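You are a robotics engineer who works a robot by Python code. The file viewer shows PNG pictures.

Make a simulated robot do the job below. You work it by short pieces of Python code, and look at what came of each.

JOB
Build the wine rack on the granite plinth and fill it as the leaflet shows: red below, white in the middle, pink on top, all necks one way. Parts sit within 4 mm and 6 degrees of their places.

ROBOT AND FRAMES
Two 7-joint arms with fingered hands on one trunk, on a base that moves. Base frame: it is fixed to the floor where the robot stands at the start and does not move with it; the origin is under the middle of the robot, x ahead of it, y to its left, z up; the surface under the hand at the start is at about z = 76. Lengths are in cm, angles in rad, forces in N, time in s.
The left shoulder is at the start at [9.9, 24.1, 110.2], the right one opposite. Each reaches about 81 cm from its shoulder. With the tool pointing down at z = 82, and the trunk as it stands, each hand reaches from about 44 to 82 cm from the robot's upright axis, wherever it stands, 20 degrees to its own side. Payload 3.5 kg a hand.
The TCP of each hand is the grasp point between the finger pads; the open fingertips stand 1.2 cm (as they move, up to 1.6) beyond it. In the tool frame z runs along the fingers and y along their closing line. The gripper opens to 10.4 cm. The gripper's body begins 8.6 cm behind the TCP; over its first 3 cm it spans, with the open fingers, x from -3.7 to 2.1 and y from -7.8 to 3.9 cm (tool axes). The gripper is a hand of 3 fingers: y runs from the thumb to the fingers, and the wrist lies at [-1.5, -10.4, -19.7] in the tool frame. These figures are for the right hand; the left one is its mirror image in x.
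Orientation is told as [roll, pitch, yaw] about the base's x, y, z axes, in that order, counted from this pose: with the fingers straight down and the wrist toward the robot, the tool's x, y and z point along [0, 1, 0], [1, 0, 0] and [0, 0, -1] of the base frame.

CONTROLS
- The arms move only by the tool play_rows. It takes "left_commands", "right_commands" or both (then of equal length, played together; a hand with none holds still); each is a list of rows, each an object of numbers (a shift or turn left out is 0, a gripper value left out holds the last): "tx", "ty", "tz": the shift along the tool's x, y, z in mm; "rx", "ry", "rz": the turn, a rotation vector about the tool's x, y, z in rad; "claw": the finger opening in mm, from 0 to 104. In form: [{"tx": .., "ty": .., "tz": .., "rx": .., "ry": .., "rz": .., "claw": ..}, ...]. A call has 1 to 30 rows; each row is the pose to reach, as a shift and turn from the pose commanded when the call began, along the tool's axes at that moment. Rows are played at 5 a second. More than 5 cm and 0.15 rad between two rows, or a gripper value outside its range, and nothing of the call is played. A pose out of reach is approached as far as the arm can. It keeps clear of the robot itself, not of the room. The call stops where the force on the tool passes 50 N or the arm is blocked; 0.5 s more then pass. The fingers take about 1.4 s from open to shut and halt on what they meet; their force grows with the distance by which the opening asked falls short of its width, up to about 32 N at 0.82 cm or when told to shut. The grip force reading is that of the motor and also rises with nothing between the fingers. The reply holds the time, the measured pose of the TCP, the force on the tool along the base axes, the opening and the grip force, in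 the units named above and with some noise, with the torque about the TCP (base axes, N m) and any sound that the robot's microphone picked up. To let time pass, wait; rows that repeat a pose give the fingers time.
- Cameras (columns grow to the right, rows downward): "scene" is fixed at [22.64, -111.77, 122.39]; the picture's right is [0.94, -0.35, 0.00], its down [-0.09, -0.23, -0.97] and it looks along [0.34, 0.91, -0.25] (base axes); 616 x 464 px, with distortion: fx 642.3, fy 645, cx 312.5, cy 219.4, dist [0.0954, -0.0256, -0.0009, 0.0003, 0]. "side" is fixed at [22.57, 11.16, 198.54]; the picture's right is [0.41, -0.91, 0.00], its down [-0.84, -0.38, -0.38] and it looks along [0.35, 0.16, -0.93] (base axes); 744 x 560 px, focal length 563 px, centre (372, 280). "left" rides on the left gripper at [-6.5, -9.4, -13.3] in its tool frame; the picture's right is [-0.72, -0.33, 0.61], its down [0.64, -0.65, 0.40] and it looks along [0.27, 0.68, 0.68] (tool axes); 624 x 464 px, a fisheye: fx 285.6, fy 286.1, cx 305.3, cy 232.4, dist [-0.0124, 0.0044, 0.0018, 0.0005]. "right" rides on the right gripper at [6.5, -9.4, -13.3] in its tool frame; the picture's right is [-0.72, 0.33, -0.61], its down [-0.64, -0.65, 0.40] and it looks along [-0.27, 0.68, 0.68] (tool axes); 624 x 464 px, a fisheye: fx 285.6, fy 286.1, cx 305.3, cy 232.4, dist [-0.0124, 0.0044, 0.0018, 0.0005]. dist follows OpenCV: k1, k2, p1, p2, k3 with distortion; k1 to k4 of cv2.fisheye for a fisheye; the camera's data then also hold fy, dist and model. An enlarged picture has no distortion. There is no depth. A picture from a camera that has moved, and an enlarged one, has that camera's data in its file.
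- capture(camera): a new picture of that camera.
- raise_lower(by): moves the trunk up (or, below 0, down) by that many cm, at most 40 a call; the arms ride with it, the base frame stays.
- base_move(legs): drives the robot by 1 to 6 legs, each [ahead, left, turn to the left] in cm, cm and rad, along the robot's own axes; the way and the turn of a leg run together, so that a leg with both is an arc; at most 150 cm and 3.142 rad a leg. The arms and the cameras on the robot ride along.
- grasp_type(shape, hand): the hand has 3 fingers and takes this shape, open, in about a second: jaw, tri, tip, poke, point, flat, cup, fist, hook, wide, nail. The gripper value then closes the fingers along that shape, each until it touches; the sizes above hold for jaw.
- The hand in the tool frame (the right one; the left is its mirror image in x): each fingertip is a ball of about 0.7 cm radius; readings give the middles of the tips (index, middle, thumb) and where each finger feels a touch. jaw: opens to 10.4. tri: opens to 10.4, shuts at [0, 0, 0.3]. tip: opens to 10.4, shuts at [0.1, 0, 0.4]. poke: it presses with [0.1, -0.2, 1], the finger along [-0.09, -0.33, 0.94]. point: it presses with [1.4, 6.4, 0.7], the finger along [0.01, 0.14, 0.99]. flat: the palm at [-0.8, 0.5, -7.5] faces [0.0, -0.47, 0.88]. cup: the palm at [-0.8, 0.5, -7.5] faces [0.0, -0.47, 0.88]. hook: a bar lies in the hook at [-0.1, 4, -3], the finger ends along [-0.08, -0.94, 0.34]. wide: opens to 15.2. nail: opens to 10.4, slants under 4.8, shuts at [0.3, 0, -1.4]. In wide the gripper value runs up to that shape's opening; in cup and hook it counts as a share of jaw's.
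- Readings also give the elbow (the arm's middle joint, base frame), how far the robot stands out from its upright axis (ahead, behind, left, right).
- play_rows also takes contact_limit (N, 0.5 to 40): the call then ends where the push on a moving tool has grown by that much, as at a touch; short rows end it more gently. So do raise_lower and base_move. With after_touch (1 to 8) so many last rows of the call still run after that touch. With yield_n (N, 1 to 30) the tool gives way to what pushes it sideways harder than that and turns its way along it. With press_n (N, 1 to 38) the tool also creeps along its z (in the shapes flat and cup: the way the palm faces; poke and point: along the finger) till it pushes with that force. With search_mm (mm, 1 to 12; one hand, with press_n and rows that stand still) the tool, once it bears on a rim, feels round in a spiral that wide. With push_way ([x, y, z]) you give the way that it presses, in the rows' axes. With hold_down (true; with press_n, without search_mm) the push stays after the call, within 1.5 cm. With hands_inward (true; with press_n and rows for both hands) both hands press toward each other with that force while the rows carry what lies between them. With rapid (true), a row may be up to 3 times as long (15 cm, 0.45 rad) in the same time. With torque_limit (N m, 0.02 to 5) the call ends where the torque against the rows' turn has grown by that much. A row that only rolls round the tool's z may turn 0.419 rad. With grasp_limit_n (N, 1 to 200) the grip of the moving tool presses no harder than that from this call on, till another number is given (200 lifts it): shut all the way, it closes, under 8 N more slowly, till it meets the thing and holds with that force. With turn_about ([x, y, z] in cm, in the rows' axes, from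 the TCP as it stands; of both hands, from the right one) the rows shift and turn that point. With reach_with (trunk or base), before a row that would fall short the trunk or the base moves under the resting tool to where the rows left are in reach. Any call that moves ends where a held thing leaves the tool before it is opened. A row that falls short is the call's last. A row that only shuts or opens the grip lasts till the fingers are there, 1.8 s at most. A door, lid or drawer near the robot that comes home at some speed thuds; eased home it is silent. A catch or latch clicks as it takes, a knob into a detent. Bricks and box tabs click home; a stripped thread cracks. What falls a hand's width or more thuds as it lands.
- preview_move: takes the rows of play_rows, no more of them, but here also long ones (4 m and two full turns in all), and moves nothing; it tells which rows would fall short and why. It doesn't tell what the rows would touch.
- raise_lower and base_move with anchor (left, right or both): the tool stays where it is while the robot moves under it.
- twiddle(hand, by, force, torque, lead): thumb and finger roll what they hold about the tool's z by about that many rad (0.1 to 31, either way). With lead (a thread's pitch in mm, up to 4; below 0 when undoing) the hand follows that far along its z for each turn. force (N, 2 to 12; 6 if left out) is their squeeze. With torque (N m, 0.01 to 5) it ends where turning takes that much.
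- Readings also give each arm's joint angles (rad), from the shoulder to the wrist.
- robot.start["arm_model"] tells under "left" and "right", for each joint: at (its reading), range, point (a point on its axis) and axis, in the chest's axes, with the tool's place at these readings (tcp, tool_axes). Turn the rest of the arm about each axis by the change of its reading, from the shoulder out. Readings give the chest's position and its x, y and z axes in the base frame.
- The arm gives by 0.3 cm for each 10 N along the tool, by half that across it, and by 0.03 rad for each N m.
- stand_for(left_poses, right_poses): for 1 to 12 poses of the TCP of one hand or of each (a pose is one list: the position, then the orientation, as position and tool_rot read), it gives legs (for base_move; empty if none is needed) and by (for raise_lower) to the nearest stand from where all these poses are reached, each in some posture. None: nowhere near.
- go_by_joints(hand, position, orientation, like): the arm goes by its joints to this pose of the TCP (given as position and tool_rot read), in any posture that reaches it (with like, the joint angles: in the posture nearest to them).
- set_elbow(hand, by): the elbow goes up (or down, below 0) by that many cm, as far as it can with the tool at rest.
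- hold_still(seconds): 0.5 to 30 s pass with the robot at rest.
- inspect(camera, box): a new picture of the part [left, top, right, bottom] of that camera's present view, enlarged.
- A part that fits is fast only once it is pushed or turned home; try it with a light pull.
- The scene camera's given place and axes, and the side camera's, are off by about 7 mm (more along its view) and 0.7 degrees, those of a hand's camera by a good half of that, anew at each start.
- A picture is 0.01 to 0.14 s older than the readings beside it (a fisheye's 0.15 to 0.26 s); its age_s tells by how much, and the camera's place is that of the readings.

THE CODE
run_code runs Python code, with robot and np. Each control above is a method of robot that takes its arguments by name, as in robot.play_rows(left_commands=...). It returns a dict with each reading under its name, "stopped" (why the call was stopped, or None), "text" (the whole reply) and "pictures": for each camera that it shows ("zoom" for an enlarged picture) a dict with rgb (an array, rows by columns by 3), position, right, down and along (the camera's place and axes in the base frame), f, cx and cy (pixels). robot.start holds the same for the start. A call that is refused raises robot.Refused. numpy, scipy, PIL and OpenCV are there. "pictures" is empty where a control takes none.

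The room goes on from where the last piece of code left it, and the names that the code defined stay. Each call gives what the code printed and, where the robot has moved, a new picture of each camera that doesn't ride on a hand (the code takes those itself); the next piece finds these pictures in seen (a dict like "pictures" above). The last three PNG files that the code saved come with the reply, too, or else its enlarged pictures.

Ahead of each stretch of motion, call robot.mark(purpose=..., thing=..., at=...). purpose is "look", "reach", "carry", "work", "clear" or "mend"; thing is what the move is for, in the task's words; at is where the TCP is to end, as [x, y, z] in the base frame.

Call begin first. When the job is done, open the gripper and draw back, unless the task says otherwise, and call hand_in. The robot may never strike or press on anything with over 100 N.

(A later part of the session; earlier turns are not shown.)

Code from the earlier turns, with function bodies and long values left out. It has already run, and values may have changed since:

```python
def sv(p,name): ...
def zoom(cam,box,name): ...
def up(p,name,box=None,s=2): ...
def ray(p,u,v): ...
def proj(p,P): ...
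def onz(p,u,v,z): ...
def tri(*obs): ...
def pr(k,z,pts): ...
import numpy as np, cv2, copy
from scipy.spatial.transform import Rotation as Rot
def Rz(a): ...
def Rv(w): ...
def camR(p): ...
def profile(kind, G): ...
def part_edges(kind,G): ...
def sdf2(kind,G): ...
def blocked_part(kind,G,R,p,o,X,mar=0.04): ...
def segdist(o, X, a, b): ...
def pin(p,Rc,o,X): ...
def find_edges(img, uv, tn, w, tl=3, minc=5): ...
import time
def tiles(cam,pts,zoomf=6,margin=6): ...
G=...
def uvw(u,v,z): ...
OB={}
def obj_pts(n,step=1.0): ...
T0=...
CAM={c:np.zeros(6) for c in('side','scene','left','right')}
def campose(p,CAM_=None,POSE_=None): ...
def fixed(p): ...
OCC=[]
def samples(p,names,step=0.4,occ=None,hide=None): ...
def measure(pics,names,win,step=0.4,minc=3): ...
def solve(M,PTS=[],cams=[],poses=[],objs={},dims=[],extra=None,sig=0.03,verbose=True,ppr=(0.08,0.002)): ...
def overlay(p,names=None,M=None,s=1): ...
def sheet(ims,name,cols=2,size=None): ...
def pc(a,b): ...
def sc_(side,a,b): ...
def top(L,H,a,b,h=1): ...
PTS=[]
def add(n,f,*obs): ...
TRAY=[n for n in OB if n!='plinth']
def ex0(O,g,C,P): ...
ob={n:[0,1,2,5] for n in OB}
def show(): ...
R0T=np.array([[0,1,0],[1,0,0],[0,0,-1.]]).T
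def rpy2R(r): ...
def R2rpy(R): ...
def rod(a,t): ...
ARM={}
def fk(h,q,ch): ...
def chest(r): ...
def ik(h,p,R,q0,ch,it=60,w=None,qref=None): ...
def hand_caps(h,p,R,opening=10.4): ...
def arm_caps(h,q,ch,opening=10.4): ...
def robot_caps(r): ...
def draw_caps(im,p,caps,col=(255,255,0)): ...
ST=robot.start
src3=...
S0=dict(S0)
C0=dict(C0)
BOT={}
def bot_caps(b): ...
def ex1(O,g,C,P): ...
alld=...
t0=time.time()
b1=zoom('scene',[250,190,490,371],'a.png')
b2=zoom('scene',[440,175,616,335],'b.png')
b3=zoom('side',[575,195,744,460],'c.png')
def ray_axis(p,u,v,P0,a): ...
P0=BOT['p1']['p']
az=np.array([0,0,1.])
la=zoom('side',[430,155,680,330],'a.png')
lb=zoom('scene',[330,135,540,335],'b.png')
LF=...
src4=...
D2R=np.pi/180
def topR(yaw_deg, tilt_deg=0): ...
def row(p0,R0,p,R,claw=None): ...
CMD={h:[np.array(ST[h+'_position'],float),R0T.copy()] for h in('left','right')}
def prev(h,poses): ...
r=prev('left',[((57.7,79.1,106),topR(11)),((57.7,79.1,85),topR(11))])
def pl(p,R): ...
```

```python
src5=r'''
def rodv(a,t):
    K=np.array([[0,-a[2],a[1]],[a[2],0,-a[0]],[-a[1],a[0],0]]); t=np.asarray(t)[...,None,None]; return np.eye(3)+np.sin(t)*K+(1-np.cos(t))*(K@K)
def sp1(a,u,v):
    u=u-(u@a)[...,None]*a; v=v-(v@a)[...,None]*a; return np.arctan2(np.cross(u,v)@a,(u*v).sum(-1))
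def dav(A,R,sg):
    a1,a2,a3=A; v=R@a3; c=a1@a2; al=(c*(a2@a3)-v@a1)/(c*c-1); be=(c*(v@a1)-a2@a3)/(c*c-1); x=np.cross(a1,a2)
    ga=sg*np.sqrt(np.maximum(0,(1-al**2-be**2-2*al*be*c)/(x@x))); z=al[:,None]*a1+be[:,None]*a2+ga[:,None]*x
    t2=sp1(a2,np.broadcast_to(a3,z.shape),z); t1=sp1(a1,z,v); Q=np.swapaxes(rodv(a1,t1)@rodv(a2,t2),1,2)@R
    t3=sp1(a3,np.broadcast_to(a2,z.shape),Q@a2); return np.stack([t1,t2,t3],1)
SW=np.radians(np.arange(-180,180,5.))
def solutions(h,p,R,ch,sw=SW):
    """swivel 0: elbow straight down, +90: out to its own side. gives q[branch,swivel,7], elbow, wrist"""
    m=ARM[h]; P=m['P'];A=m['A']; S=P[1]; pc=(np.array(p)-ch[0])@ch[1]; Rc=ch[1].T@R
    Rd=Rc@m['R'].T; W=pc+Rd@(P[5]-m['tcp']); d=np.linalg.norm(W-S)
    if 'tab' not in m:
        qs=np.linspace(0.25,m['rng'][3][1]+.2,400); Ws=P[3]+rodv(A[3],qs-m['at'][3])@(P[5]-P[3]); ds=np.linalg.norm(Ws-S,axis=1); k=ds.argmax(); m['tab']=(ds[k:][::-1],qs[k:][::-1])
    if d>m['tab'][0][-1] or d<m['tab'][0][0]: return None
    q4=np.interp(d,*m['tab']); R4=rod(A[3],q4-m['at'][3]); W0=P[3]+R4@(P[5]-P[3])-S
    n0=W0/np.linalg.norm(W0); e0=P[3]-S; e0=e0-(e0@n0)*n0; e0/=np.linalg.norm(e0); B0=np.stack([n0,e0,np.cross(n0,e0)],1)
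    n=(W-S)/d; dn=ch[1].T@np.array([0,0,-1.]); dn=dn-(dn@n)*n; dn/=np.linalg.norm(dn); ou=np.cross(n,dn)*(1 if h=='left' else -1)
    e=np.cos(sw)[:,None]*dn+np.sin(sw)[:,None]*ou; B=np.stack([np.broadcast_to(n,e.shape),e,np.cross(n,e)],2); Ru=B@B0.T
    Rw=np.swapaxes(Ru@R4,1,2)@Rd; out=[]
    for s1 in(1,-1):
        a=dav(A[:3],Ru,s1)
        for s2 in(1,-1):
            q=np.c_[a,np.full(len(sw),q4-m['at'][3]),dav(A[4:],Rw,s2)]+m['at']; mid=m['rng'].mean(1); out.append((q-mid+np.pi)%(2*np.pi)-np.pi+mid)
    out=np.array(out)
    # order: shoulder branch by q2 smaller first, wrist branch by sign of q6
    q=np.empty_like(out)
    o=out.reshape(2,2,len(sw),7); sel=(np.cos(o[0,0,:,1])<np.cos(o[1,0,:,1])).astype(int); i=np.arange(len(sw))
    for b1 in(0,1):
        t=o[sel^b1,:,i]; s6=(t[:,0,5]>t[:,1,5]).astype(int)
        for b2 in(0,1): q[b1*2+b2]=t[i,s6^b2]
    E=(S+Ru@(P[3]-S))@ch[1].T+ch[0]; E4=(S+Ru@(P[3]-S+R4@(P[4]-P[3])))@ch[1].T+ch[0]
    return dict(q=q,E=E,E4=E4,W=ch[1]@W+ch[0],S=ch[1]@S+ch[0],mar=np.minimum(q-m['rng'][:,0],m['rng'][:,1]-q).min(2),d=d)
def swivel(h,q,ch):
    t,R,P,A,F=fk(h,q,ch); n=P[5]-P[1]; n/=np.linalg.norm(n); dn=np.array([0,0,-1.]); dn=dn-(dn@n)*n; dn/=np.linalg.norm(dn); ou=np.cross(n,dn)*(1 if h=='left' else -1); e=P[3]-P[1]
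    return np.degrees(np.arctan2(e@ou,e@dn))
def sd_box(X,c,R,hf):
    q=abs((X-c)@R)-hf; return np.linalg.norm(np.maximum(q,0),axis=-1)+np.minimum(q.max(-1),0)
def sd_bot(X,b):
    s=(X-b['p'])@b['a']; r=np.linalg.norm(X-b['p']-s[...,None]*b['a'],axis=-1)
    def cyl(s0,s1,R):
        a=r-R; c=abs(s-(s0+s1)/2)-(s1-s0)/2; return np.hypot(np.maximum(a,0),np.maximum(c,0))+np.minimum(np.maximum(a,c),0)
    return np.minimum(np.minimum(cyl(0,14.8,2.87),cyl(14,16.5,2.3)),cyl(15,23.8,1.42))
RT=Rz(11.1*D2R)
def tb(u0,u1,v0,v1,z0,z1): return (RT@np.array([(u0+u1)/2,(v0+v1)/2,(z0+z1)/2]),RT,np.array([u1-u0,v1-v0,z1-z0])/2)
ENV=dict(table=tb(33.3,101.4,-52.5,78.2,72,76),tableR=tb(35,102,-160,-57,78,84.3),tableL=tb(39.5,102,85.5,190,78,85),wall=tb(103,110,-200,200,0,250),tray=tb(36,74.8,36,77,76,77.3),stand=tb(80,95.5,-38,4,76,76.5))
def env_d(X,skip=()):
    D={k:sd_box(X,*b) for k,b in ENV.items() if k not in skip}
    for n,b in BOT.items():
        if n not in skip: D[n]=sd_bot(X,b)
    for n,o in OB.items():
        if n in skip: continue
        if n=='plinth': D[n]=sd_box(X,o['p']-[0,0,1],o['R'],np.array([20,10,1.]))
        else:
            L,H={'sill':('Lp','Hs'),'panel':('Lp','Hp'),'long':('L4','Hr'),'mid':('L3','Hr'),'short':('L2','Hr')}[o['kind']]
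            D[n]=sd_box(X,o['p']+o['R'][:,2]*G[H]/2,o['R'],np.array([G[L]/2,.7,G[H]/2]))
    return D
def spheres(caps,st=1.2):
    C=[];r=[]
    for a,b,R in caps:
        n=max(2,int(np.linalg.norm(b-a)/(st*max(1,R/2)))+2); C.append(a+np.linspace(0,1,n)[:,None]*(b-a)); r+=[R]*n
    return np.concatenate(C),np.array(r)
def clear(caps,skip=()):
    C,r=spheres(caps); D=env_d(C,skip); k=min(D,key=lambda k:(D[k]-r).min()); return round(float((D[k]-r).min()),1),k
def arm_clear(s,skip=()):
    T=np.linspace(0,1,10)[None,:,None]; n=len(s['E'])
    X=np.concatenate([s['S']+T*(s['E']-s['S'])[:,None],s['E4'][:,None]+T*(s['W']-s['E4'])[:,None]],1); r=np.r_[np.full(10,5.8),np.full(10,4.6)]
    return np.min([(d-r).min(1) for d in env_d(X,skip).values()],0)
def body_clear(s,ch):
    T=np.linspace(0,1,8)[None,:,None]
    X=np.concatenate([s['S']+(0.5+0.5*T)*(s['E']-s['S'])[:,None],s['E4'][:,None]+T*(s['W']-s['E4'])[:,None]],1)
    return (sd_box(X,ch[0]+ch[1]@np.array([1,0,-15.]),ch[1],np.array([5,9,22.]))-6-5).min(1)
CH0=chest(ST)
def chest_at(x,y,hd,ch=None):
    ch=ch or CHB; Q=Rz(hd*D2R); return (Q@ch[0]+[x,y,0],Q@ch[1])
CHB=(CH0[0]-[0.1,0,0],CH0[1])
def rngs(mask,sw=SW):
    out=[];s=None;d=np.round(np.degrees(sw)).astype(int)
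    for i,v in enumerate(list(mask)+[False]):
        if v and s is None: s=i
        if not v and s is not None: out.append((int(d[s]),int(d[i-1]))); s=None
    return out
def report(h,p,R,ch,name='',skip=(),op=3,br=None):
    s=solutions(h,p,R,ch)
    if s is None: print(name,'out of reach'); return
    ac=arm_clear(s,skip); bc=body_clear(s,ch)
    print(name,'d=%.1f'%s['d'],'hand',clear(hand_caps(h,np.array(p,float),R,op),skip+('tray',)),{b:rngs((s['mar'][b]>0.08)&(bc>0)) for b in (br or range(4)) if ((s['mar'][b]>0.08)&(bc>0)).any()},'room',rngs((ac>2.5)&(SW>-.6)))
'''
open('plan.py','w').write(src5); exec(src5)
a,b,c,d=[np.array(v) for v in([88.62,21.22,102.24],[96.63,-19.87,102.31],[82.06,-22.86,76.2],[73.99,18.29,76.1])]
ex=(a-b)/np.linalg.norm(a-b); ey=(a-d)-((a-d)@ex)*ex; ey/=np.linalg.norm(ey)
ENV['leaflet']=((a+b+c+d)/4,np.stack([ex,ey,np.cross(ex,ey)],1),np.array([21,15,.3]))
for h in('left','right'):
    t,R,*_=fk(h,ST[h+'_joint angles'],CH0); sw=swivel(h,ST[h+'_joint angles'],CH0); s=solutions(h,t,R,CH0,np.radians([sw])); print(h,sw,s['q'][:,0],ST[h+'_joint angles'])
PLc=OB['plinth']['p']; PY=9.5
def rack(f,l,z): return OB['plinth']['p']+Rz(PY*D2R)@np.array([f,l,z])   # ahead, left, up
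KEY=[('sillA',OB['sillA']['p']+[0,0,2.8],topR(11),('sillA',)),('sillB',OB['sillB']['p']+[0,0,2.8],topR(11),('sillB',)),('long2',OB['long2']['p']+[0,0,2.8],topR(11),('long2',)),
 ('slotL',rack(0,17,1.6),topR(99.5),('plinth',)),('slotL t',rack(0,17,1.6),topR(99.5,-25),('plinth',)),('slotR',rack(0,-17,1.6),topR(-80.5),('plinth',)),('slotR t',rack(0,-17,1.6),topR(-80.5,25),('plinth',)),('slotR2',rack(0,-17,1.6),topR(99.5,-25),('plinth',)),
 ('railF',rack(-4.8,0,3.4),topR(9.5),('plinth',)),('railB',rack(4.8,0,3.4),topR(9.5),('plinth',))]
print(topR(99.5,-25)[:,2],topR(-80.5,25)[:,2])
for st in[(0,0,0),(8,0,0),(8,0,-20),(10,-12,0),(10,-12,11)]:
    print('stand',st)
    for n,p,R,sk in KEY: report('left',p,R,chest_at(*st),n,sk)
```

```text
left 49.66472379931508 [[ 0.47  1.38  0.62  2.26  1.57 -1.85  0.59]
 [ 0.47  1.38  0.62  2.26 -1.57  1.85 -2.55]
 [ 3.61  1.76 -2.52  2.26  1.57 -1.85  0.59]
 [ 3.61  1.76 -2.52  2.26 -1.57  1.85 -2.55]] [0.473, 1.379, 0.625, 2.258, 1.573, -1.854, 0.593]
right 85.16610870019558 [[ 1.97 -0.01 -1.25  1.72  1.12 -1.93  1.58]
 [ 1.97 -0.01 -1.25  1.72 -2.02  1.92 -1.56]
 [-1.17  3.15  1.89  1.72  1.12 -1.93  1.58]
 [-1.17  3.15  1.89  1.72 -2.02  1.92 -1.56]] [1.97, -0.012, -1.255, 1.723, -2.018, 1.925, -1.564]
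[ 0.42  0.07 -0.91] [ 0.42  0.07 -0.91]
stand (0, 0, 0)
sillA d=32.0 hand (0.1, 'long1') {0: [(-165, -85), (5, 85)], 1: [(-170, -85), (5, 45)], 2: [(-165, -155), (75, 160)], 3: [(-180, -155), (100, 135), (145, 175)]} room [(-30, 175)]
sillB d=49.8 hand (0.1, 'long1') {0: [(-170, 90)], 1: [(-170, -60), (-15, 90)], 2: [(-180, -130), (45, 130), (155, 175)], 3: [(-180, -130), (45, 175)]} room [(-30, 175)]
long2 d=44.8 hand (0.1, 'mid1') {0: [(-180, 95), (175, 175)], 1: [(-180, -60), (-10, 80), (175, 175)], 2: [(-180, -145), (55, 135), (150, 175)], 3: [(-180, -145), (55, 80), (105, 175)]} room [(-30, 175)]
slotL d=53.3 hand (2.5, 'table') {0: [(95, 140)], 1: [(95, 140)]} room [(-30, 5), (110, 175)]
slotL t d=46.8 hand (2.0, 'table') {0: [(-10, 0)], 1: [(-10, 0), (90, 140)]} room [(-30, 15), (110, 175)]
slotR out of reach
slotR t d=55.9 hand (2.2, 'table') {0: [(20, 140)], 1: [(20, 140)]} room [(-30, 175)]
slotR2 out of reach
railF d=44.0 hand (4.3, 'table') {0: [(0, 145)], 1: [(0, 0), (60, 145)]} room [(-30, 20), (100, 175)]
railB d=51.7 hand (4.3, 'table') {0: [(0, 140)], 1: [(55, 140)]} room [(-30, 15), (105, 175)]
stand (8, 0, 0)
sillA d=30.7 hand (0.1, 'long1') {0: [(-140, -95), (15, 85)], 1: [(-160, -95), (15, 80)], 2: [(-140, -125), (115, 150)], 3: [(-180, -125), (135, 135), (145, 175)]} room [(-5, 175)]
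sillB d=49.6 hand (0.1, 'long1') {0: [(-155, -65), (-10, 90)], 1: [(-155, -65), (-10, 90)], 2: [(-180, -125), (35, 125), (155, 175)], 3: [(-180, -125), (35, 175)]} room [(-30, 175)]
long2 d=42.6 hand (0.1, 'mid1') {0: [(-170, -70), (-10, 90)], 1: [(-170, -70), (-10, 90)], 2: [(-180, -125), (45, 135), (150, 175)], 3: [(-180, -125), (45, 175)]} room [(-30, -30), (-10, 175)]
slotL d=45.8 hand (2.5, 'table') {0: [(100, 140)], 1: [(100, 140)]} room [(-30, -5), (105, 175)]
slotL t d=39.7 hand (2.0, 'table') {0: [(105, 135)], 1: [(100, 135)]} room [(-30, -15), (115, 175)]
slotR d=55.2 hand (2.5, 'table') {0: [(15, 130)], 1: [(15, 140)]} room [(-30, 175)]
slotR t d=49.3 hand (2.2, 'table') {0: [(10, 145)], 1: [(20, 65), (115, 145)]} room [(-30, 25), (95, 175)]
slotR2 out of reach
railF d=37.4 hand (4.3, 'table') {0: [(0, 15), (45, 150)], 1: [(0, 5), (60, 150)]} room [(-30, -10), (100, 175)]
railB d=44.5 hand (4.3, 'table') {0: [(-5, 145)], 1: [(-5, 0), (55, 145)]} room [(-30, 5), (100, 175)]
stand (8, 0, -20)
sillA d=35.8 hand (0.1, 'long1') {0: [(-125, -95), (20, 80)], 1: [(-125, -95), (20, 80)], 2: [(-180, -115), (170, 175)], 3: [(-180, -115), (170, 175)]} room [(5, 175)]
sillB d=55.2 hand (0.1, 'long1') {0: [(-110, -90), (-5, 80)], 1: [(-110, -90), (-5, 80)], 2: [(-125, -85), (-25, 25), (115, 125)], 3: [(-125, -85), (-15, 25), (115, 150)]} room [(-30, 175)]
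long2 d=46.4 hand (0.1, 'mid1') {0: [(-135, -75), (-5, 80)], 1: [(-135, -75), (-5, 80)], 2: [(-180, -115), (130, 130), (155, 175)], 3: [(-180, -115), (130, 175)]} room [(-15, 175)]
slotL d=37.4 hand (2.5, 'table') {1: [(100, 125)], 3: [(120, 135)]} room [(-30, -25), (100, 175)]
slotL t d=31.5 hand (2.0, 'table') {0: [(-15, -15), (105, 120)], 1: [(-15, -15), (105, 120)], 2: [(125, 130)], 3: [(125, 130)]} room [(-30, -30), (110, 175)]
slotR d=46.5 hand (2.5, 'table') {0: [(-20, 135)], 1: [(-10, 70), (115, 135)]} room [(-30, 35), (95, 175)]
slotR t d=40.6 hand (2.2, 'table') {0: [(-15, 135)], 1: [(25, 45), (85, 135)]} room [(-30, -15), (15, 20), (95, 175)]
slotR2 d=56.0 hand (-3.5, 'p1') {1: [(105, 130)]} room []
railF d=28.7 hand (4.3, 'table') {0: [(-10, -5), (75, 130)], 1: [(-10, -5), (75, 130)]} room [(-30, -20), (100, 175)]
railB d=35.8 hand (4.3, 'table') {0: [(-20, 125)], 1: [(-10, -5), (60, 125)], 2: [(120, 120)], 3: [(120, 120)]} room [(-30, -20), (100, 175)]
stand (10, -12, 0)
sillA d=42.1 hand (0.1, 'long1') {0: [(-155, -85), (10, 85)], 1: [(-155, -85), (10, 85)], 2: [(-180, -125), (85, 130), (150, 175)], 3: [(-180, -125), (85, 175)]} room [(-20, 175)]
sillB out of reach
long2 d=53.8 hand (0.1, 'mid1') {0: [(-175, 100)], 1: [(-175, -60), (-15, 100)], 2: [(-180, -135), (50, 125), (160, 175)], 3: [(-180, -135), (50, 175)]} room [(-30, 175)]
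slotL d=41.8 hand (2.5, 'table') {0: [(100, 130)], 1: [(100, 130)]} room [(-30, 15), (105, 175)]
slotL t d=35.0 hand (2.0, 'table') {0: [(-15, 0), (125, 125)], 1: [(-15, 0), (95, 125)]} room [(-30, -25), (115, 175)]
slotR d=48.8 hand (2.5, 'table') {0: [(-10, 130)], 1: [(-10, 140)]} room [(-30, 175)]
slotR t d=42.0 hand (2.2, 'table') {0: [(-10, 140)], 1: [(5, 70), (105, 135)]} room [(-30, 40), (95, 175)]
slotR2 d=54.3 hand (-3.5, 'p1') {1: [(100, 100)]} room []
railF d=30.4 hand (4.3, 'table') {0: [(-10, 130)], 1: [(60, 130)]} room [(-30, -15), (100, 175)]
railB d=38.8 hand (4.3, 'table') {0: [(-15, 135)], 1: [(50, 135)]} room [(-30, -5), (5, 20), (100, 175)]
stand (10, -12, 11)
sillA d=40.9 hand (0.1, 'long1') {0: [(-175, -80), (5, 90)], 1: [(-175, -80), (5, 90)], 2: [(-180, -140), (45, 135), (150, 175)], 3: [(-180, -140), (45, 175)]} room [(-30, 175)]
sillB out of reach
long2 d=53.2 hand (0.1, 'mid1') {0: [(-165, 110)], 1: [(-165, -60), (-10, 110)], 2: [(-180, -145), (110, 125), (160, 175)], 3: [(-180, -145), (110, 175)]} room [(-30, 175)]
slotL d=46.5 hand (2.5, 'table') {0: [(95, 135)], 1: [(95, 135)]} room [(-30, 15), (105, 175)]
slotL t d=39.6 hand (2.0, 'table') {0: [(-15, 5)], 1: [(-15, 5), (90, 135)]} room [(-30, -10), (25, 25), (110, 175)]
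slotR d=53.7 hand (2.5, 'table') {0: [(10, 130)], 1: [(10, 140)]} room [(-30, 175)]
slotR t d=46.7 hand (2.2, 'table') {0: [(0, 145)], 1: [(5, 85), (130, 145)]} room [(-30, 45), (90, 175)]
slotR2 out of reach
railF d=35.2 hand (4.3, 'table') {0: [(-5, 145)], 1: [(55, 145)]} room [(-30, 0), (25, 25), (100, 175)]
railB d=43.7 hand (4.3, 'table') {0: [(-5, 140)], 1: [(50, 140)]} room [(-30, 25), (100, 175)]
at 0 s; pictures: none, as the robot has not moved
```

```python
def botR(h,a,n,phi):
    f=phi*D2R; z=np.cos(f)*n-np.sin(f)*a; x=(np.cos(f)*a+np.sin(f)*n)*(1 if h=='right' else -1); return np.stack([x,np.cross(z,x),z],1)
def dirv(d): return np.array([np.cos(d*D2R),np.sin(d*D2R),0])
def best(h,p,R,ch,skip,op,brs=(0,1)):
    s=solutions(h,p,R,ch)
    if s is None or s['d']>56.5: return None
    hc=clear(hand_caps(h,p,R,op),skip)[0]
    ok=(arm_clear(s,skip)>2.5)&(body_clear(s,ch)>0)&(SW>-.3)
    return hc,s['d'],{b:rngs((s['mar'][b]>0.1)&ok) for b in brs if ((s['mar'][b]>0.1)&ok).any()}
st=(12,0,0); ch=chest_at(*st)
for h,n,sk in[('left','r1',()),('left','r2',('r1',)),('left','r3',('r1','r2')),('left','r4',('r1','r2','r3')),('left','g2',('r1','r2','r3','r4')),('left','g1',('r1','r2','r3','r4','g2')),('right','p1',()),('right','g3',()),('right','p2',('g3','p1'))]:
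    sk=sk+('sillA','sillB','long1','long2'); print(n)
    for phi in(20,40):
        for psi in range(-120,121,20):
            R=botR(h,az,dirv(psi),phi); b=best(h,BOT[n]['p']+[0,0,9],R,ch,sk+(n,),7.7)
            if b and b[0]>0.3 and b[2]: print('   phi',phi,'psi',psi,'hand %.1f d %.0f'%b[:2],b[2])
sk=('r1','r2','r3')
for h in('left','right'):
    for l,z in[(-12.75,6.1),(12.75,6.1),(-8.5,15.2),(8.5,15.2),(-4.25,24.3),(4.25,24.3)]:
        for phi in(20,40): print(h,l,z,phi,best(h,rack(-2,l,z),botR(h,-dirv(PY),-az,phi),ch,sk,5.7))
```

```text
r1
   phi 20 psi -80 hand 1.7 d 30 {0: [(20, 95)], 1: [(90, 95)]}
   phi 20 psi 60 hand 3.0 d 31 {0: [(120, 125)], 1: [(120, 125)]}
   phi 20 psi 80 hand 1.9 d 35 {0: [(120, 125)], 1: [(120, 125)]}
   phi 20 psi 100 hand 1.7 d 38 {0: [(130, 130)], 1: [(130, 130)]}
   phi 40 psi 60 hand 3.0 d 27 {0: [(115, 135)], 1: [(115, 135)]}
   phi 40 psi 80 hand 2.0 d 31 {0: [(120, 130)], 1: [(120, 130)]}
   phi 40 psi 100 hand 1.7 d 34 {0: [(130, 130)], 1: [(130, 130)]}
r2
   phi 20 psi -60 hand 2.0 d 28 {0: [(15, 100), (165, 165)], 1: [(15, 85), (95, 100), (165, 165)]}
   phi 40 psi 40 hand 6.5 d 28 {0: [(125, 130)], 1: [(125, 130)]}
   phi 40 psi 60 hand 4.9 d 34 {0: [(125, 135)], 1: [(125, 135)]}
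   phi 40 psi 80 hand 3.4 d 39 {0: [(120, 135)], 1: [(120, 135)]}
   phi 40 psi 100 hand 2.3 d 43 {0: [(120, 130)], 1: [(120, 130)]}
r3
   phi 20 psi -80 hand 3.6 d 41 {0: [(35, 90)], 1: [(90, 115)]}
   phi 20 psi -60 hand 5.7 d 34 {0: [(25, 90), (100, 110)], 1: [(25, 85), (95, 110)]}
   phi 20 psi -40 hand 6.9 d 29 {0: [(5, 85), (115, 115)], 1: [(5, 55), (85, 115)]}
   phi 20 psi 0 hand 6.9 d 26 {0: [(-5, 60)], 1: [(-5, 80)]}
   phi 40 psi -120 hand 3.1 d 48 {0: [(25, 105)], 1: [(50, 120)]}
   phi 40 psi -100 hand 4.4 d 43 {0: [(10, 15), (25, 105)], 1: [(90, 110)]}
   phi 40 psi -80 hand 6.0 d 36 {0: [(25, 100)], 1: [(25, 90)]}
   phi 40 psi -60 hand 7.0 d 30 {0: [(15, 100)], 1: [(15, 100)]}
   phi 40 psi 40 hand 7.0 d 34 {0: [(125, 130)], 1: [(125, 130)]}
   phi 40 psi 60 hand 7.0 d 41 {0: [(130, 130)], 1: [(130, 130)]}
   phi 40 psi 80 hand 7.0 d 46 {0: [(130, 135)], 1: [(130, 135)]}
r4
   phi 20 psi 20 hand 4.5 d 54 {0: [(-15, 60), (115, 135)], 1: [(-15, 55), (130, 135)]}
   phi 40 psi -20 hand 4.9 d 53 {0: [(-15, 130)], 1: [(25, 130)]}
   phi 40 psi 0 hand 5.4 d 52 {0: [(-15, 120)], 1: [(-15, -10), (95, 130)]}
   phi 40 psi 20 hand 4.5 d 54 {0: [(-15, 110)], 1: [(-15, 25), (95, 135)]}
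g2
   phi 20 psi -80 hand 3.2 d 55 {0: [(-15, 5), (115, 140)], 1: [(105, 140)]}
   phi 20 psi -60 hand 4.5 d 49 {0: [(-15, 130)], 1: [(-15, 130)]}
   phi 20 psi -40 hand 5.1 d 45 {0: [(25, 80), (110, 130)], 1: [(105, 130)]}
   phi 20 psi -20 hand 4.9 d 43 {0: [(30, 70), (110, 130)], 1: [(30, 45)]}
   phi 20 psi 0 hand 4.4 d 46 {0: [(20, 60), (105, 130)], 1: [(20, 60), (130, 130)]}
   phi 20 psi 20 hand 2.8 d 51 {0: [(-15, 45), (95, 135)], 1: [(-15, 55), (105, 135)]}
   phi 40 psi -80 hand 4.0 d 53 {0: [(-15, 105), (130, 130)], 1: [(30, 70), (110, 130)]}
   phi 40 psi -60 hand 4.9 d 47 {0: [(-15, 115)], 1: [(-15, 110)]}
   phi 40 psi -40 hand 5.2 d 44 {0: [(-15, 115)]}
   phi 40 psi -20 hand 5.0 d 44 {0: [(-15, 100)], 1: [(-15, -5), (115, 130)]}
   phi 40 psi 0 hand 4.2 d 46 {0: [(-15, 85)], 1: [(-15, 30), (95, 130)]}
   phi 40 psi 20 hand 2.9 d 51 {0: [(-15, 70), (135, 135)], 1: [(-15, 35), (85, 135)]}
g1
   phi 20 psi -20 hand 4.9 d 51 {0: [(-15, 75), (110, 135)]}
   phi 20 psi 0 hand 6.3 d 52 {0: [(-15, 65), (115, 135)], 1: [(-15, 55)]}
   phi 20 psi 20 hand 6.7 d 55 {0: [(-15, 45), (115, 135)], 1: [(-15, 55), (115, 135)]}
   phi 40 psi -40 hand 3.7 d 54 {0: [(-15, 125)], 1: [(0, 125)]}
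   phi 40 psi -20 hand 4.7 d 52 {0: [(-15, 125)], 1: [(85, 130)]}
   phi 40 psi 0 hand 6.1 d 52 {0: [(-15, 110)], 1: [(-15, 20), (95, 135)]}
   phi 40 psi 20 hand 6.7 d 56 {0: [(-15, 105)], 1: [(-15, 35), (90, 135)]}
p1
   phi 20 psi -20 hand 6.9 d 32 {0: [(-5, 10)], 1: [(-5, 10)]}
   phi 20 psi 0 hand 6.9 d 27 {0: [(-10, 40)], 1: [(-10, 40)]}
   phi 20 psi 60 hand 6.9 d 29 {0: [(0, 90), (110, 120)], 1: [(0, 75), (90, 120)]}
   phi 20 psi 80 hand 4.8 d 35 {0: [(-15, 90), (105, 115)], 1: [(-5, 70), (95, 115)]}
   phi 40 psi -80 hand 3.1 d 47 {0: [(135, 135)], 1: [(135, 135)]}
   phi 40 psi -60 hand 6.1 d 42 {0: [(130, 135)], 1: [(130, 135)]}
   phi 40 psi -40 hand 7.0 d 36 {0: [(125, 135)], 1: [(125, 135)]}
   phi 40 psi -20 hand 7.0 d 30 {0: [(-5, -5), (125, 130)], 1: [(-5, -5), (125, 130)]}
   phi 40 psi 80 hand 6.1 d 30 {0: [(-15, 105)], 1: [(-5, 105)]}
   phi 40 psi 100 hand 5.3 d 37 {0: [(5, 105)], 1: [(30, 60), (105, 105)]}
   phi 40 psi 120 hand 3.9 d 42 {0: [(15, 105)], 1: [(85, 115)]}
g3
   phi 20 psi -40 hand 3.1 d 50 {0: [(-5, 0)], 1: [(-5, 0)]}
   phi 20 psi -20 hand 2.1 d 43 {0: [(-10, -5), (135, 135)], 1: [(-10, -5), (135, 135)]}
   phi 20 psi 80 hand 2.3 d 43 {0: [(-5, -5), (5, 85), (100, 125)], 1: [(-5, -5), (5, 70), (90, 125)]}
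   phi 40 psi -60 hand 3.9 d 55 {0: [(140, 140)], 1: [(140, 140)]}
   phi 40 psi -40 hand 3.5 d 49 {0: [(125, 140)], 1: [(125, 140)]}
   phi 40 psi -20 hand 2.8 d 43 {0: [(-10, 5), (120, 135)], 1: [(-10, 5), (120, 135)]}
   phi 40 psi 0 hand 1.2 d 37 {0: [(-10, 0), (20, 30)], 1: [(-10, 0), (20, 30)]}
   phi 40 psi 100 hand 3.1 d 47 {0: [(-5, 105)], 1: [(105, 125)]}
   phi 40 psi 120 hand 6.1 d 53 {0: [(0, 100)], 1: [(0, 5), (60, 130)]}
p2
   phi 20 psi 20 hand 1.0 d 56 {0: [(-15, 65), (120, 135)], 1: [(-15, 55)]}
   phi 20 psi 40 hand 2.7 d 56 {0: [(-15, 75), (100, 140)], 1: [(-15, 25), (95, 140)]}
   phi 40 psi 20 hand 0.9 d 56 {0: [(-15, 135)], 1: [(-15, 15), (85, 135)]}
   phi 40 psi 40 hand 2.3 d 56 {0: [(-15, 135)], 1: [(45, 135)]}
left -12.75 6.1 20 (4.7, np.float64(41.898702938833196), {0: [(5, 150)], 1: [(15, 45), (100, 150)]})
left -12.75 6.1 40 (4.5, np.float64(38.42452171538369), {0: [(15, 150)], 1: [(80, 140)]})
left 12.75 6.1 20 (4.7, np.float64(30.680006071351844), {0: [(25, 115)], 1: [(25, 95)]})
left 12.75 6.1 40 (4.5, np.float64(25.733350610396414), {})
left -8.5 15.2 20 (12.8, np.float64(38.531549866359434), {0: [(10, 155)], 1: [(10, 40), (115, 155)]})
left -8.5 15.2 40 (13.0, np.float64(33.934352917760705), {0: [(5, 160)], 1: [(35, 45), (90, 155)]})
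left 8.5 15.2 20 (13.8, np.float64(30.689650451329804), {0: [(25, 125)], 1: [(25, 70)]})
left 8.5 15.2 40 (13.6, np.float64(24.672142543123368), {})
left -4.25 24.3 20 (17.9, np.float64(37.62451809991588), {0: [(35, 150)], 1: [(35, 35), (140, 155)]})
left -4.25 24.3 40 (18.2, np.float64(32.06839170956778), {0: [(30, 150)], 1: [(30, 45), (100, 150)]})
left 4.25 24.3 20 (22.9, np.float64(33.825900093145044), {0: [(35, 135)], 1: [(35, 40), (120, 135)]})
left 4.25 24.3 40 (22.7, np.float64(27.513067835099875), {0: [(35, 135)], 1: [(35, 50), (110, 135)]})
right -12.75 6.1 20 (2.4, np.float64(38.34576993157673), {})
right -12.75 6.1 40 (0.9, np.float64(33.058122226224654), {})
right 12.75 6.1 20 (4.7, np.float64(44.839178171293625), {0: [(15, 55), (95, 150)], 1: [(15, 55), (150, 150)]})
right 12.75 6.1 40 (4.5, np.float64(40.41031146323434), {0: [(5, 50), (100, 145)], 1: [(30, 50), (100, 125)]})
right -8.5 15.2 20 (7.7, np.float64(37.7535506038951), {0: [(65, 135)], 1: [(65, 135)]})
right -8.5 15.2 40 (7.7, np.float64(31.52325177480238), {0: [(0, 25), (65, 130)], 1: [(0, 25), (65, 100), (125, 130)]})
right 8.5 15.2 20 (13.8, np.float64(42.25438598325545), {0: [(15, 40), (80, 145), (160, 160)], 1: [(15, 40), (80, 95), (115, 160)]})
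right 8.5 15.2 40 (13.6, np.float64(36.794265233574755), {0: [(10, 40), (85, 165)], 1: [(15, 40), (110, 145)]})
right -4.25 24.3 20 (16.6, np.float64(39.774465361036874), {0: [(55, 135)], 1: [(55, 145)]})
right -4.25 24.3 40 (14.3, np.float64(33.110970384317554), {0: [(55, 145)], 1: [(55, 105), (145, 145)]})
right 4.25 24.3 20 (22.9, np.float64(41.97689091115319), {0: [(25, 30), (65, 140)], 1: [(25, 30), (65, 160)]})
right 4.25 24.3 40 (21.5, np.float64(35.72656764372541), {0: [(15, 30), (70, 155)], 1: [(15, 30), (70, 75), (135, 150)]})
at 0 s; pictures: none, as the robot has not moved
```

```python
src6=r'''
from scipy.interpolate import BSpline
def curve(keys,v=4.0,w=0.125,acc=0.3,vend=None,n=None):
    """keys: (p,R) control poses of a clamped B-spline; gives the rows' poses (without the first)"""
    P=np.array([k[0] for k in keys],float); Rm=keys[len(keys)//2][1] if len(keys)>2 else keys[0][1]
    W=np.array([Rot.from_matrix(Rm.T@k[1]).as_rotvec() for k in keys]); m=len(keys); k=min(3,m-1) if m!=4 else 2
    if m>=5: k=2 if m<7 else 3
    kn=np.r_[np.zeros(k),np.linspace(0,1,m-k+1),np.ones(k)]; u=np.linspace(0,1,400)
    X=BSpline(kn,np.c_[P,W],k)(u); Rs=Rot.from_rotvec(X[:,3:])
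    ds=np.maximum(np.linalg.norm(np.diff(X[:,:3],axis=0),axis=1)/v,(Rs[:-1].inv()*Rs[1:]).magnitude()/w)+1e-9; s=np.r_[0,np.cumsum(ds)]
    sm=(s[1:]+s[:-1])/2; vel=np.minimum(1,np.minimum(np.sqrt(2*acc*sm),np.sqrt(2*acc*0.7*(s[-1]-sm)))); t=np.r_[0,np.cumsum(ds/vel)]
    N=n or max(1,int(np.ceil(t[-1]))); uu=np.interp(np.linspace(0,t[-1],N+1)[1:],t,u); uu[-1]=1
    Y=BSpline(kn,np.c_[P,W],k)(uu)
    return [(y[:3],Rm@Rv(y[3:])) for y in Y]
NOW={}
LOG=[]
def note(r):
    for k,v in r.items():
        if k not in('pictures','text'): NOW[k]=v
    LOG.append({k:v for k,v in r.items() if k!='pictures'})
def pose(h): return np.array(NOW[h+'_position'],float),rpy2R(NOW[h+'_tool_rot'])
HELD={}   # hand -> (name, p, R) in the tool frame
def held_caps(h,p,R):
    if h not in HELD: return []
    n,q,Q=HELD[h]; T=lambda *x:p+R@(q+Q@np.array(x,float))
    if n in BOT: return [(T(0,0,2),T(0,0,13.5),2.95),(T(0,0,15),T(0,0,22.6),1.6)]
    L,H={'sill':('Lp','Hs'),'panel':('Lp','Hp'),'long':('L4','Hr'),'mid':('L3','Hr'),'short':('L2','Hr')}[OB[n]['kind']]
    return [(T(-G[L]/2+.6,0,z),T(G[L]/2-.6,0,z),.7) for z in np.linspace(.7,G[H]-.7,3)]
def simulate(h,poses,op=None,skip=(),q=None,ch=None,every=1,out=True):
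    q=np.array(NOW[h+'_joint angles'] if q is None else q,float); ch=ch or chest(NOW); L=[]
    if h in HELD: skip=tuple(skip)+(HELD[h][0],)
    for i,(p,R) in enumerate(poses):
        q,e,er=ik(h,np.array(p),R,q,ch); o=op[i] if isinstance(op,(list,np.ndarray)) else (op or NOW[h+'_grip_width'])
        caps=arm_caps(h,q,ch,o); hc=held_caps(h,np.array(p),R)
        rec=(i+1,np.round(p,1),'sw %d'%swivel(h,q,ch),np.round(q,2),'arm',clear(caps[:5],skip),'hand',clear(caps[5:],skip+('tray',)),('held',clear(hc,skip)) if hc else '','SHORT %.1f %.2f'%(e,er) if e>.1 or er>.01 else '')
        if out and (i%every==0 or i==len(poses)-1): print(*rec)
    return q
def state(hs=('left','right')):
    for h in hs:
        p,R=pose(h); t,Rt,*_=fk(h,NOW[h+'_joint angles'],chest(NOW))
        print(h,'pos',p,'rpy',np.degrees(NOW[h+'_tool_rot']),'| cmd err',p-CMD[h][0],np.degrees(Rot.from_matrix(R@CMD[h][1].T).as_rotvec()),'| fk-pos',t-p,'\n   F',NOW[h+'_contact_force'],'M',NOW[h+'_moment'],'grip',NOW[h+'_grip_width'],NOW[h+'_grip_force'],'q',NOW[h+'_joint angles'],'sw %.0f'%swivel(h,NOW[h+'_joint angles'],chest(NOW)))
    print('t',NOW['clock'],'chest',NOW['chest position'],'lean %.1f'%np.degrees(-np.arcsin(NOW['chest axes'][0][2])),'base',NOW['robot x, y, heading'],'stopped:',NOW['stopped'])
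def mkrows(h,poses,claw=None):
    cl=claw if isinstance(claw,(list,np.ndarray)) else [claw]*len(poses)
    return [row(*CMD[h],p,R,c) for (p,R),c in zip(poses,cl)]
def play(moves,check=True,**kw):
    """moves: hand -> (poses, claw)"""
    a={h+'_commands':mkrows(h,*m) for h,m in moves.items()}
    if check:
        t=robot.preview_move(**a)['text']
        if not t.startswith('every row is in reach'): print('NOT PLAYED:',t); return None
    r=robot.play_rows(**a,**kw); note(r)
    for h,m in moves.items():
        if r['stopped'] is None and not any(k in kw for k in('press_n','yield_n','search_mm')): CMD[h]=[np.array(m[0][-1][0],float),m[0][-1][1]]
        else: CMD[h]=list(pose(h))
    return r
def mark(purpose,thing,at): robot.mark(purpose=purpose,thing=thing,at=[round(float(v),1) for v in at])
'''
open('mot.py','w').write(src6); exec(src6)
note(robot.start)
CMD={'left':[np.array([37.92,39.91,107.65]),R0T.copy()],'right':[np.array([46.61,7.11,104.9]),R0T.copy()]}
def yaw_of(n): return np.degrees(np.arctan2(OB[n]['R'][1,0],OB[n]['R'][0,0]))-90
pre=OB['sillA']['p']+[0,0,4.15+4.5]; Rg=topR(yaw_of('sillA'))
KR=[tuple(CMD['right']),(np.array([44,-5,112.]),topR(15)),(np.array([40,-32,112.]),topR(55))]
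pr_=curve(KR); n=len(pr_)
pl_=curve([tuple(CMD['left']),(pre+[0,0,16],Rg),(pre,Rg)],n=n)
print(n); simulate('left',pl_,op=list(np.linspace(10.4,3.2,n)),every=2); simulate('right',pr_,every=2)
print(robot.preview_move(left_commands=mkrows('left',pl_),right_commands=mkrows('right',pr_))['text'])
# slot depth
p=T0[20]; o=OB['plinth']; X=o['p']+o['R']@np.array([17+.8,-8.56,0])
for d in(0,.8,1,1.2,1.4): print(d,proj(fixed(p),X-[0,0,d]))
up(p,'a.png',(320,80,410,160),8)
```

```text
14
1 [ 37.7  40.3 107.5] sw 47 [ 0.47  1.35  0.64  2.26  1.56 -1.88  0.58] arm (22.0, 'sillA') hand (11.3, 'r2')  
3 [ 36.1  42.8 106.1] sw 42 [ 0.24  1.27  0.91  2.28  1.52 -1.93  0.51] arm (20.5, 'sillA') hand (13.0, 'r1')  
5 [ 33.4  46.9 102.7] sw 36 [-0.01  1.1   1.18  2.29  1.44 -1.97  0.35] arm (19.5, 'sillA') hand (16.0, 'r1')  
7 [31.1 50.4 97.9] sw 33 [-0.11  0.9   1.27  2.29  1.31 -1.94  0.16] arm (18.6, 'table') hand (16.0, 'long1')  
9 [29.8 52.4 92.3] sw 33 [-0.18  0.71  1.26  2.28  1.18 -1.85 -0.01] arm (18.8, 'table') hand (10.3, 'long1')  
11 [29.3 53.1 87.9] sw 34 [-0.21  0.59  1.21  2.26  1.09 -1.75 -0.12] arm (19.7, 'table') hand (6.0, 'long1')  
13 [29.3 53.2 85.6] sw 35 [-0.22  0.53  1.18  2.25  1.05 -1.69 -0.17] arm (19.2, 'table') hand (3.8, 'long1')  
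14 [29.3 53.2 85.2] sw 35 [-0.23  0.52  1.17  2.25  1.04 -1.68 -0.18] arm (19.2, 'table') hand (3.5, 'sillA')  
1 [ 46.5   6.5 105.3] sw 84 [ 1.97  0.01 -1.24  1.75 -2.01  1.93 -1.58] arm (16.4, 'p1') hand (20.5, 'r1')  
3 [ 45.6   2.  107.3] sw 82 [ 1.97  0.16 -1.16  1.9  -1.93  1.93 -1.67] arm (16.0, 'p1') hand (25.3, 'r2')  
5 [ 44.2  -5.5 109.6] sw 75 [ 1.94  0.43 -1.01  2.08 -1.8   1.89 -1.9 ] arm (17.5, 'p1') hand (22.0, 'p1')  
7 [ 42.9 -13.2 110.9] sw 65 [ 1.87  0.7  -0.83  2.17 -1.62  1.82 -2.22] arm (22.1, 'p1') hand (17.9, 'p1')  
9 [ 41.7 -21.  111.7] sw 55 [ 1.75  0.96 -0.65  2.15 -1.42  1.76 -2.62] arm (24.8, 'tableR') hand (15.1, 'p1')  
11 [ 40.6 -27.8 112. ] sw 36 [ 1.48  0.97 -0.24  2.04 -1.34  1.96 -2.95] arm (22.0, 'tableR') hand (14.6, 'p1')  
13 [ 40.1 -31.4 112. ] sw 35 [ 1.44  1.03 -0.17  2.04 -1.28  1.98 -2.95] arm (22.8, 'tableR') hand (15.7, 'p1')  SHORT 2.0 0.11
14 [ 40. -32. 112.] sw 34 [ 1.43  1.04 -0.16  2.04 -1.27  1.98 -2.95] arm (23.0, 'tableR') hand (15.9, 'p1')  SHORT 2.4 0.13
right hand would fall short: row 12, 13, 14 (row 12: joint 6, 7 at its end (1 is at the shoulder); short by 0.7 cm and 0.017 rad; another posture of the arm reaches the last pose; with reach_with the robot looks for a place from which the rows are in reach)
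left fingertips at the last pose, as now bent (base frame): [[35.1, 53.7, 84.8], [34.9, 55.4, 84.7], [23.5, 52.0, 84.9]]
right fingertips at the last pose, as now bent (base frame): [[42.9, -26.9, 111.6], [44.3, -27.8, 111.5], [36.7, -36.8, 111.7]]
0 [[355.61 105.81]]
0.8 [[351.22 114.02]]
1 [[350.14 116.05]]
1.2 [[349.07 118.06]]
1.4 [[348.   120.06]]
at 0 s; pictures: scene, side, a.png
```

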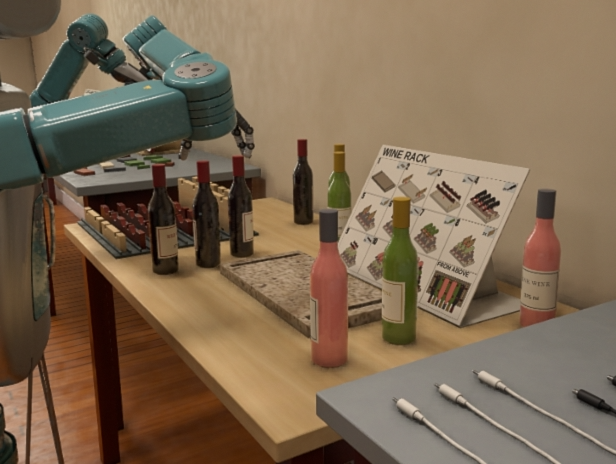

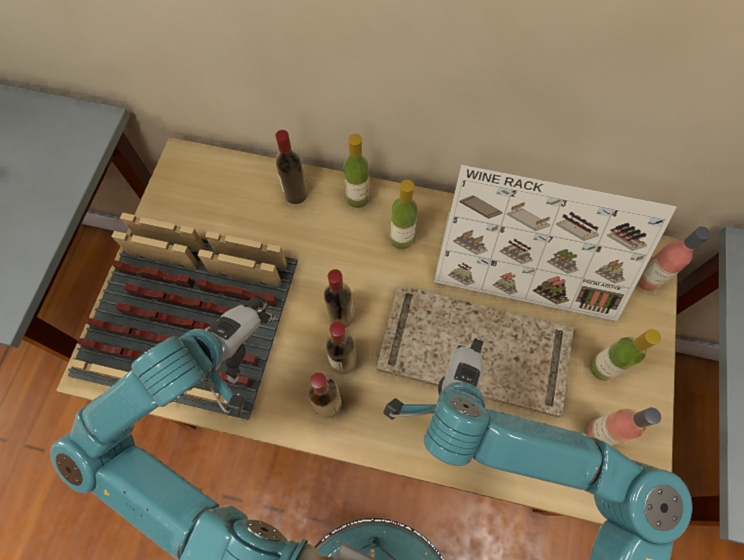

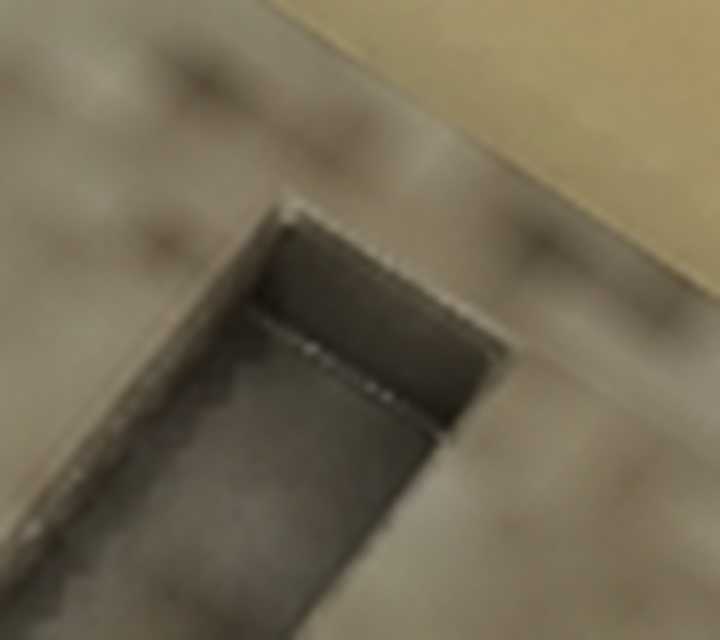

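```python
KR=[tuple(CMD['right']),(np.array([45,-6,111.]),topR(8)),(np.array([42,-32,111.]),topR(25))]
n=14
pr_=curve(KR,n=n); pl_=curve([tuple(CMD['left']),(pre+[0,0,16],Rg),(pre,Rg)],n=n)
qr=simulate('right',pr_,every=4); ql=simulate('left',pl_,op=list(np.linspace(10.4,3.2,n)),every=20)
mark('reach','first sill of the wine rack',pre)
cl=list(np.interp(np.arange(n),[0,9],[100,32]))
r=play({'left':(pl_,cl),'right':(pr_,None)})
if r: print(r['text']); state()
```

```text
1 [ 46.5   6.5 105.2] sw 84 [ 1.97  0.01 -1.25  1.75 -2.01  1.93 -1.57] arm (16.4, 'p1') hand (20.5, 'r1')  
5 [ 45.1  -5.7 108.8] sw 77 [ 1.95  0.4  -1.06  2.07 -1.84  1.95 -1.77] arm (17.3, 'p1') hand (20.5, 'p1')  
9 [ 43.3 -21.2 110.7] sw 62 [ 1.82  0.94 -0.77  2.21 -1.59  1.84 -2.26] arm (25.5, 'tableR') hand (12.3, 'p1')  
13 [ 42.1 -31.4 111. ] sw 56 [ 1.67  1.29 -0.61  2.11 -1.41  1.71 -2.73] arm (29.4, 'tableR') hand (12.7, 'p1')  
14 [ 42. -32. 111.] sw 56 [ 1.66  1.3  -0.6   2.1  -1.4   1.71 -2.75] arm (29.7, 'tableR') hand (12.8, 'p1')  
1 [ 37.7  40.3 107.5] sw 47 [ 0.47  1.35  0.64  2.26  1.56 -1.88  0.58] arm (22.0, 'sillA') hand (11.3, 'r2')  
14 [29.3 53.2 85.2] sw 35 [-0.23  0.52  1.17  2.25  1.04 -1.68 -0.18] arm (19.2, 'table') hand (3.5, 'sillA')  
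clock: 3.2
left_position: [29.39, 53.25, 85.06]
left_tool_rot: [0.001, -0.002, 0.193]
left_contact_force: [-0.2, 0.5, -0.6]
left_moment: [0.02, -0.01, 0.03]
left_grip_width: 3.34
left_grip_force: 0.1
left_shape: jaw
left_fingertips: [[-0.59, 2.31, 0.41], [1.12, 2.3, 0.43], [-0.02, -2.35, 0.28]]
left_joint angles: [-0.389, 0.579, 1.166, 2.241, 1.114, -1.534, -0.108]
left_elbow: [-2.84, 42.98, 90.11]
right_position: [42.11, -32.0, 110.89]
right_tool_rot: [-0.002, -0.005, 0.436]
right_contact_force: [0.5, -0.5, -0.5]
right_moment: [-0.03, 0.0, -0.01]
right_grip_width: 10.37
right_grip_force: 0.0
right_shape: jaw
right_fingertips: [[0.65, 5.76, 0.31], [-1.13, 5.94, 0.35], [0.03, -5.89, 0.17]]
right_joint angles: [1.997, 1.384, -0.998, 2.101, -1.346, 1.592, -2.779]
right_elbow: [17.57, -53.55, 113.27]
left joints allow a turn about the tool's z of: [2.967, -1.047]
right joints allow a turn about the tool's z of: [2.793, -0.175]
trunk travel left (down, up): [-20.0, 55.4]
robot x, y, heading: [0.15, 0.03, 0.0]
stands out: [49.7, 24.0, 57.8, 60.1]
chest position: [7.89, -0.0, 110.72]
chest axes: [[0.9752, 0.0, -0.2212], [0.0, 1.0, 0.0], [0.2212, 0.0, 0.9752]]
left pos [29.39 53.25 85.06] rpy [ 0.06 -0.11 11.06] | cmd err [ 0.11  0.08 -0.16] [ 0.08 -0.1  -0.19] | fk-pos [-0.02 -0.06  0.08] 
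   F [-0.2, 0.5, -0.6] M [0.02, -0.01, 0.03] grip 3.34 0.1 q [-0.389, 0.579, 1.166, 2.241, 1.114, -1.534, -0.108] sw 46
right pos [ 42.11 -32.   110.89] rpy [-0.11 -0.29 24.98] | cmd err [ 0.11  0.   -0.11] [ 0.02 -0.31 -0.02] | fk-pos [-0.16 -0.05  0.17] 
   F [0.5, -0.5, -0.5] M [-0.03, 0.0, -0.01] grip 10.37 0.0 q [1.997, 1.384, -0.998, 2.101, -1.346, 1.592, -2.779] sw 64
t 3.2 chest [7.89, -0.0, 110.72] lean 12.8 base [0.15, 0.03, 0.0] stopped: None
at 3 s; pictures: scene, side
```

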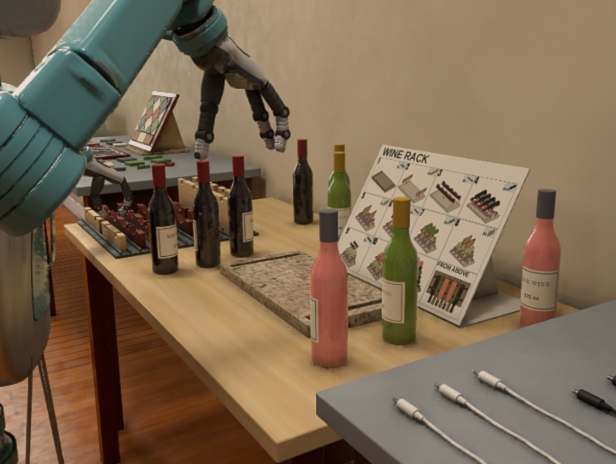

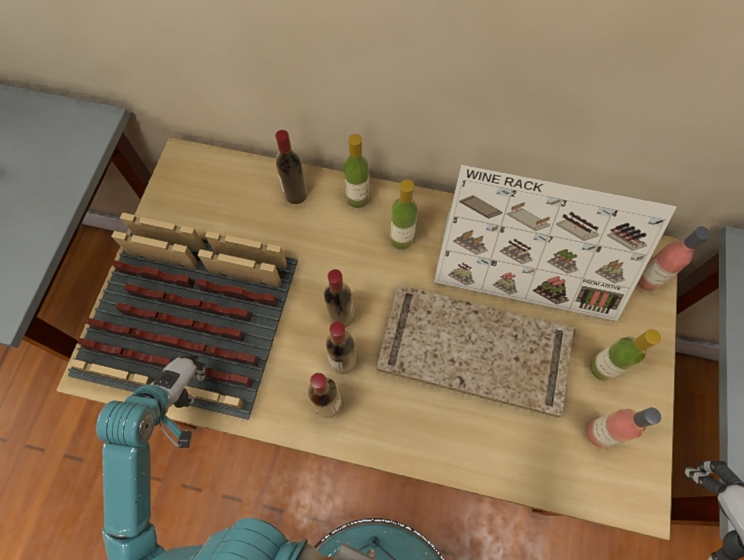

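```python
STOPS={'0':dict(ST)}
def shoot(tag,names,cams,pts=None):
    caps=robot_caps(NOW); out=[]; STOPS[tag]=dict(NOW)
    P=np.concatenate([obj_pts(n) for n in names]) if pts is None else pts
    for cam,zf in cams:
        for p in tiles(cam,P,zf):
            p['pose']=cam+tag; p['occ']=[(a,b,r) for a,b,r in caps if np.linalg.norm(a-p['position'])>r+1.5 and np.linalg.norm(b-p['position'])>r+1.5]; out.append(p)
    return out
T1=shoot('1',list(OB),[('side',5),('left',4),('right',5)])
print([(p['cam'],p['box'],p['f']) for p in T1])
def tips(h):
    p,R=pose(h); return [p+R@np.array(t) for t in NOW[h+'_fingertips']]
def look(cam,X,zf=6,caps=True,names=None):
    full=robot.capture(camera=cam)['pictures'][cam]; full=dict(full); full['cam']=cam; Hh,Ww=full['rgb'].shape[:2]; u,v=proj(fixed(full),X)[0]
    bw=Ww/zf; bh=bw if cam in('left','right') else Hh/zf
    x0=int(np.clip(u-bw/2,0,Ww-bw-1)); y0=int(np.clip(v-bh/2,0,Hh-bh-1))
    p=dict(robot.inspect(camera=cam,box=[x0,y0,int(x0+bw+1),int(y0+bh+1)])['pictures']['zoom']); p['cam']=cam; p['rgb']=np.asarray(p['rgb']).astype(np.uint8); p['pose']=None
    return p
tp=tips('left'); tr=tips('right')
ims=[]
for cam,X,t,zf in[('left',pose('left')[0],tp,4),('side',pose('left')[0],tp,6),('scene',pose('left')[0],tp,6),('scene',pose('right')[0],tr,5)]:
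    p=look(cam,X,zf); ims.append(draw_caps(p['rgb'],fixed(p),[(c,c,.7) for c in t]))
sheet(ims,'a.png'); sheet([overlay(p) for p in T1 if p['cam']=='left'][:4],'b.png')
for h in('left','right'):
    p=[p for p in T1 if p['cam']==h][0]; P,R=pose(h); print((p['position']-P)@R, R.T@camR(p))
    p=[p for p in T0 if p['cam']==h][0]; P=np.array(ST[h+'_position']); R=rpy2R(ST[h+'_tool_rot']); print((p['position']-P)@R, R.T@camR(p))
```

```text
[('side', [67, 207, 216, 320], 2792.0), ('side', [67, 311, 216, 424], 2792.0), ('side', [207, 227, 356, 340], 2792.0), ('side', [207, 331, 356, 444], 2792.0), ('side', [370, 278, 519, 391], 2792.0), ('side', [455, 307, 604, 420], 2792.0), ('left', [126, 61, 283, 218], 795.9), ('left', [126, 209, 283, 366], 859.1), ('left', [156, 68, 313, 225], 882.0), ('left', [156, 216, 313, 373], 932.1), ('left', [156, 307, 313, 464], 652.2), ('left', [304, 0, 461, 157], 637.5), ('left', [304, 148, 461, 305], 981.8), ('left', [305, 296, 462, 453], 679.9), ('left', [452, 0, 609, 157], 338.1), ('left', [452, 251, 609, 408], 301.1), ('right', [17, 0, 142, 125], 368.3), ('right', [122, 0, 247, 125], 665.3), ('right', [122, 116, 247, 241], 1036.3), ('right', [238, 160, 363, 285], 1368.6)]
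[ -6.57  -9.36 -13.3 ] [[-0.72  0.64  0.27]
 [-0.33 -0.65  0.68]
 [ 0.61  0.41  0.68]]
[ -6.51  -9.47 -12.96] [[-0.72  0.64  0.27]
 [-0.33 -0.65  0.68]
 [ 0.61  0.41  0.68]]
[  6.5   -9.54 -13.39] [[-0.72 -0.64 -0.27]
 [ 0.33 -0.65  0.68]
 [-0.61  0.4   0.68]]
[  6.49  -9.44 -13.18] [[-0.72 -0.64 -0.27]
 [ 0.33 -0.65  0.68]
 [-0.61  0.4   0.68]]
at 3 s; pictures: a.png, b.png
```

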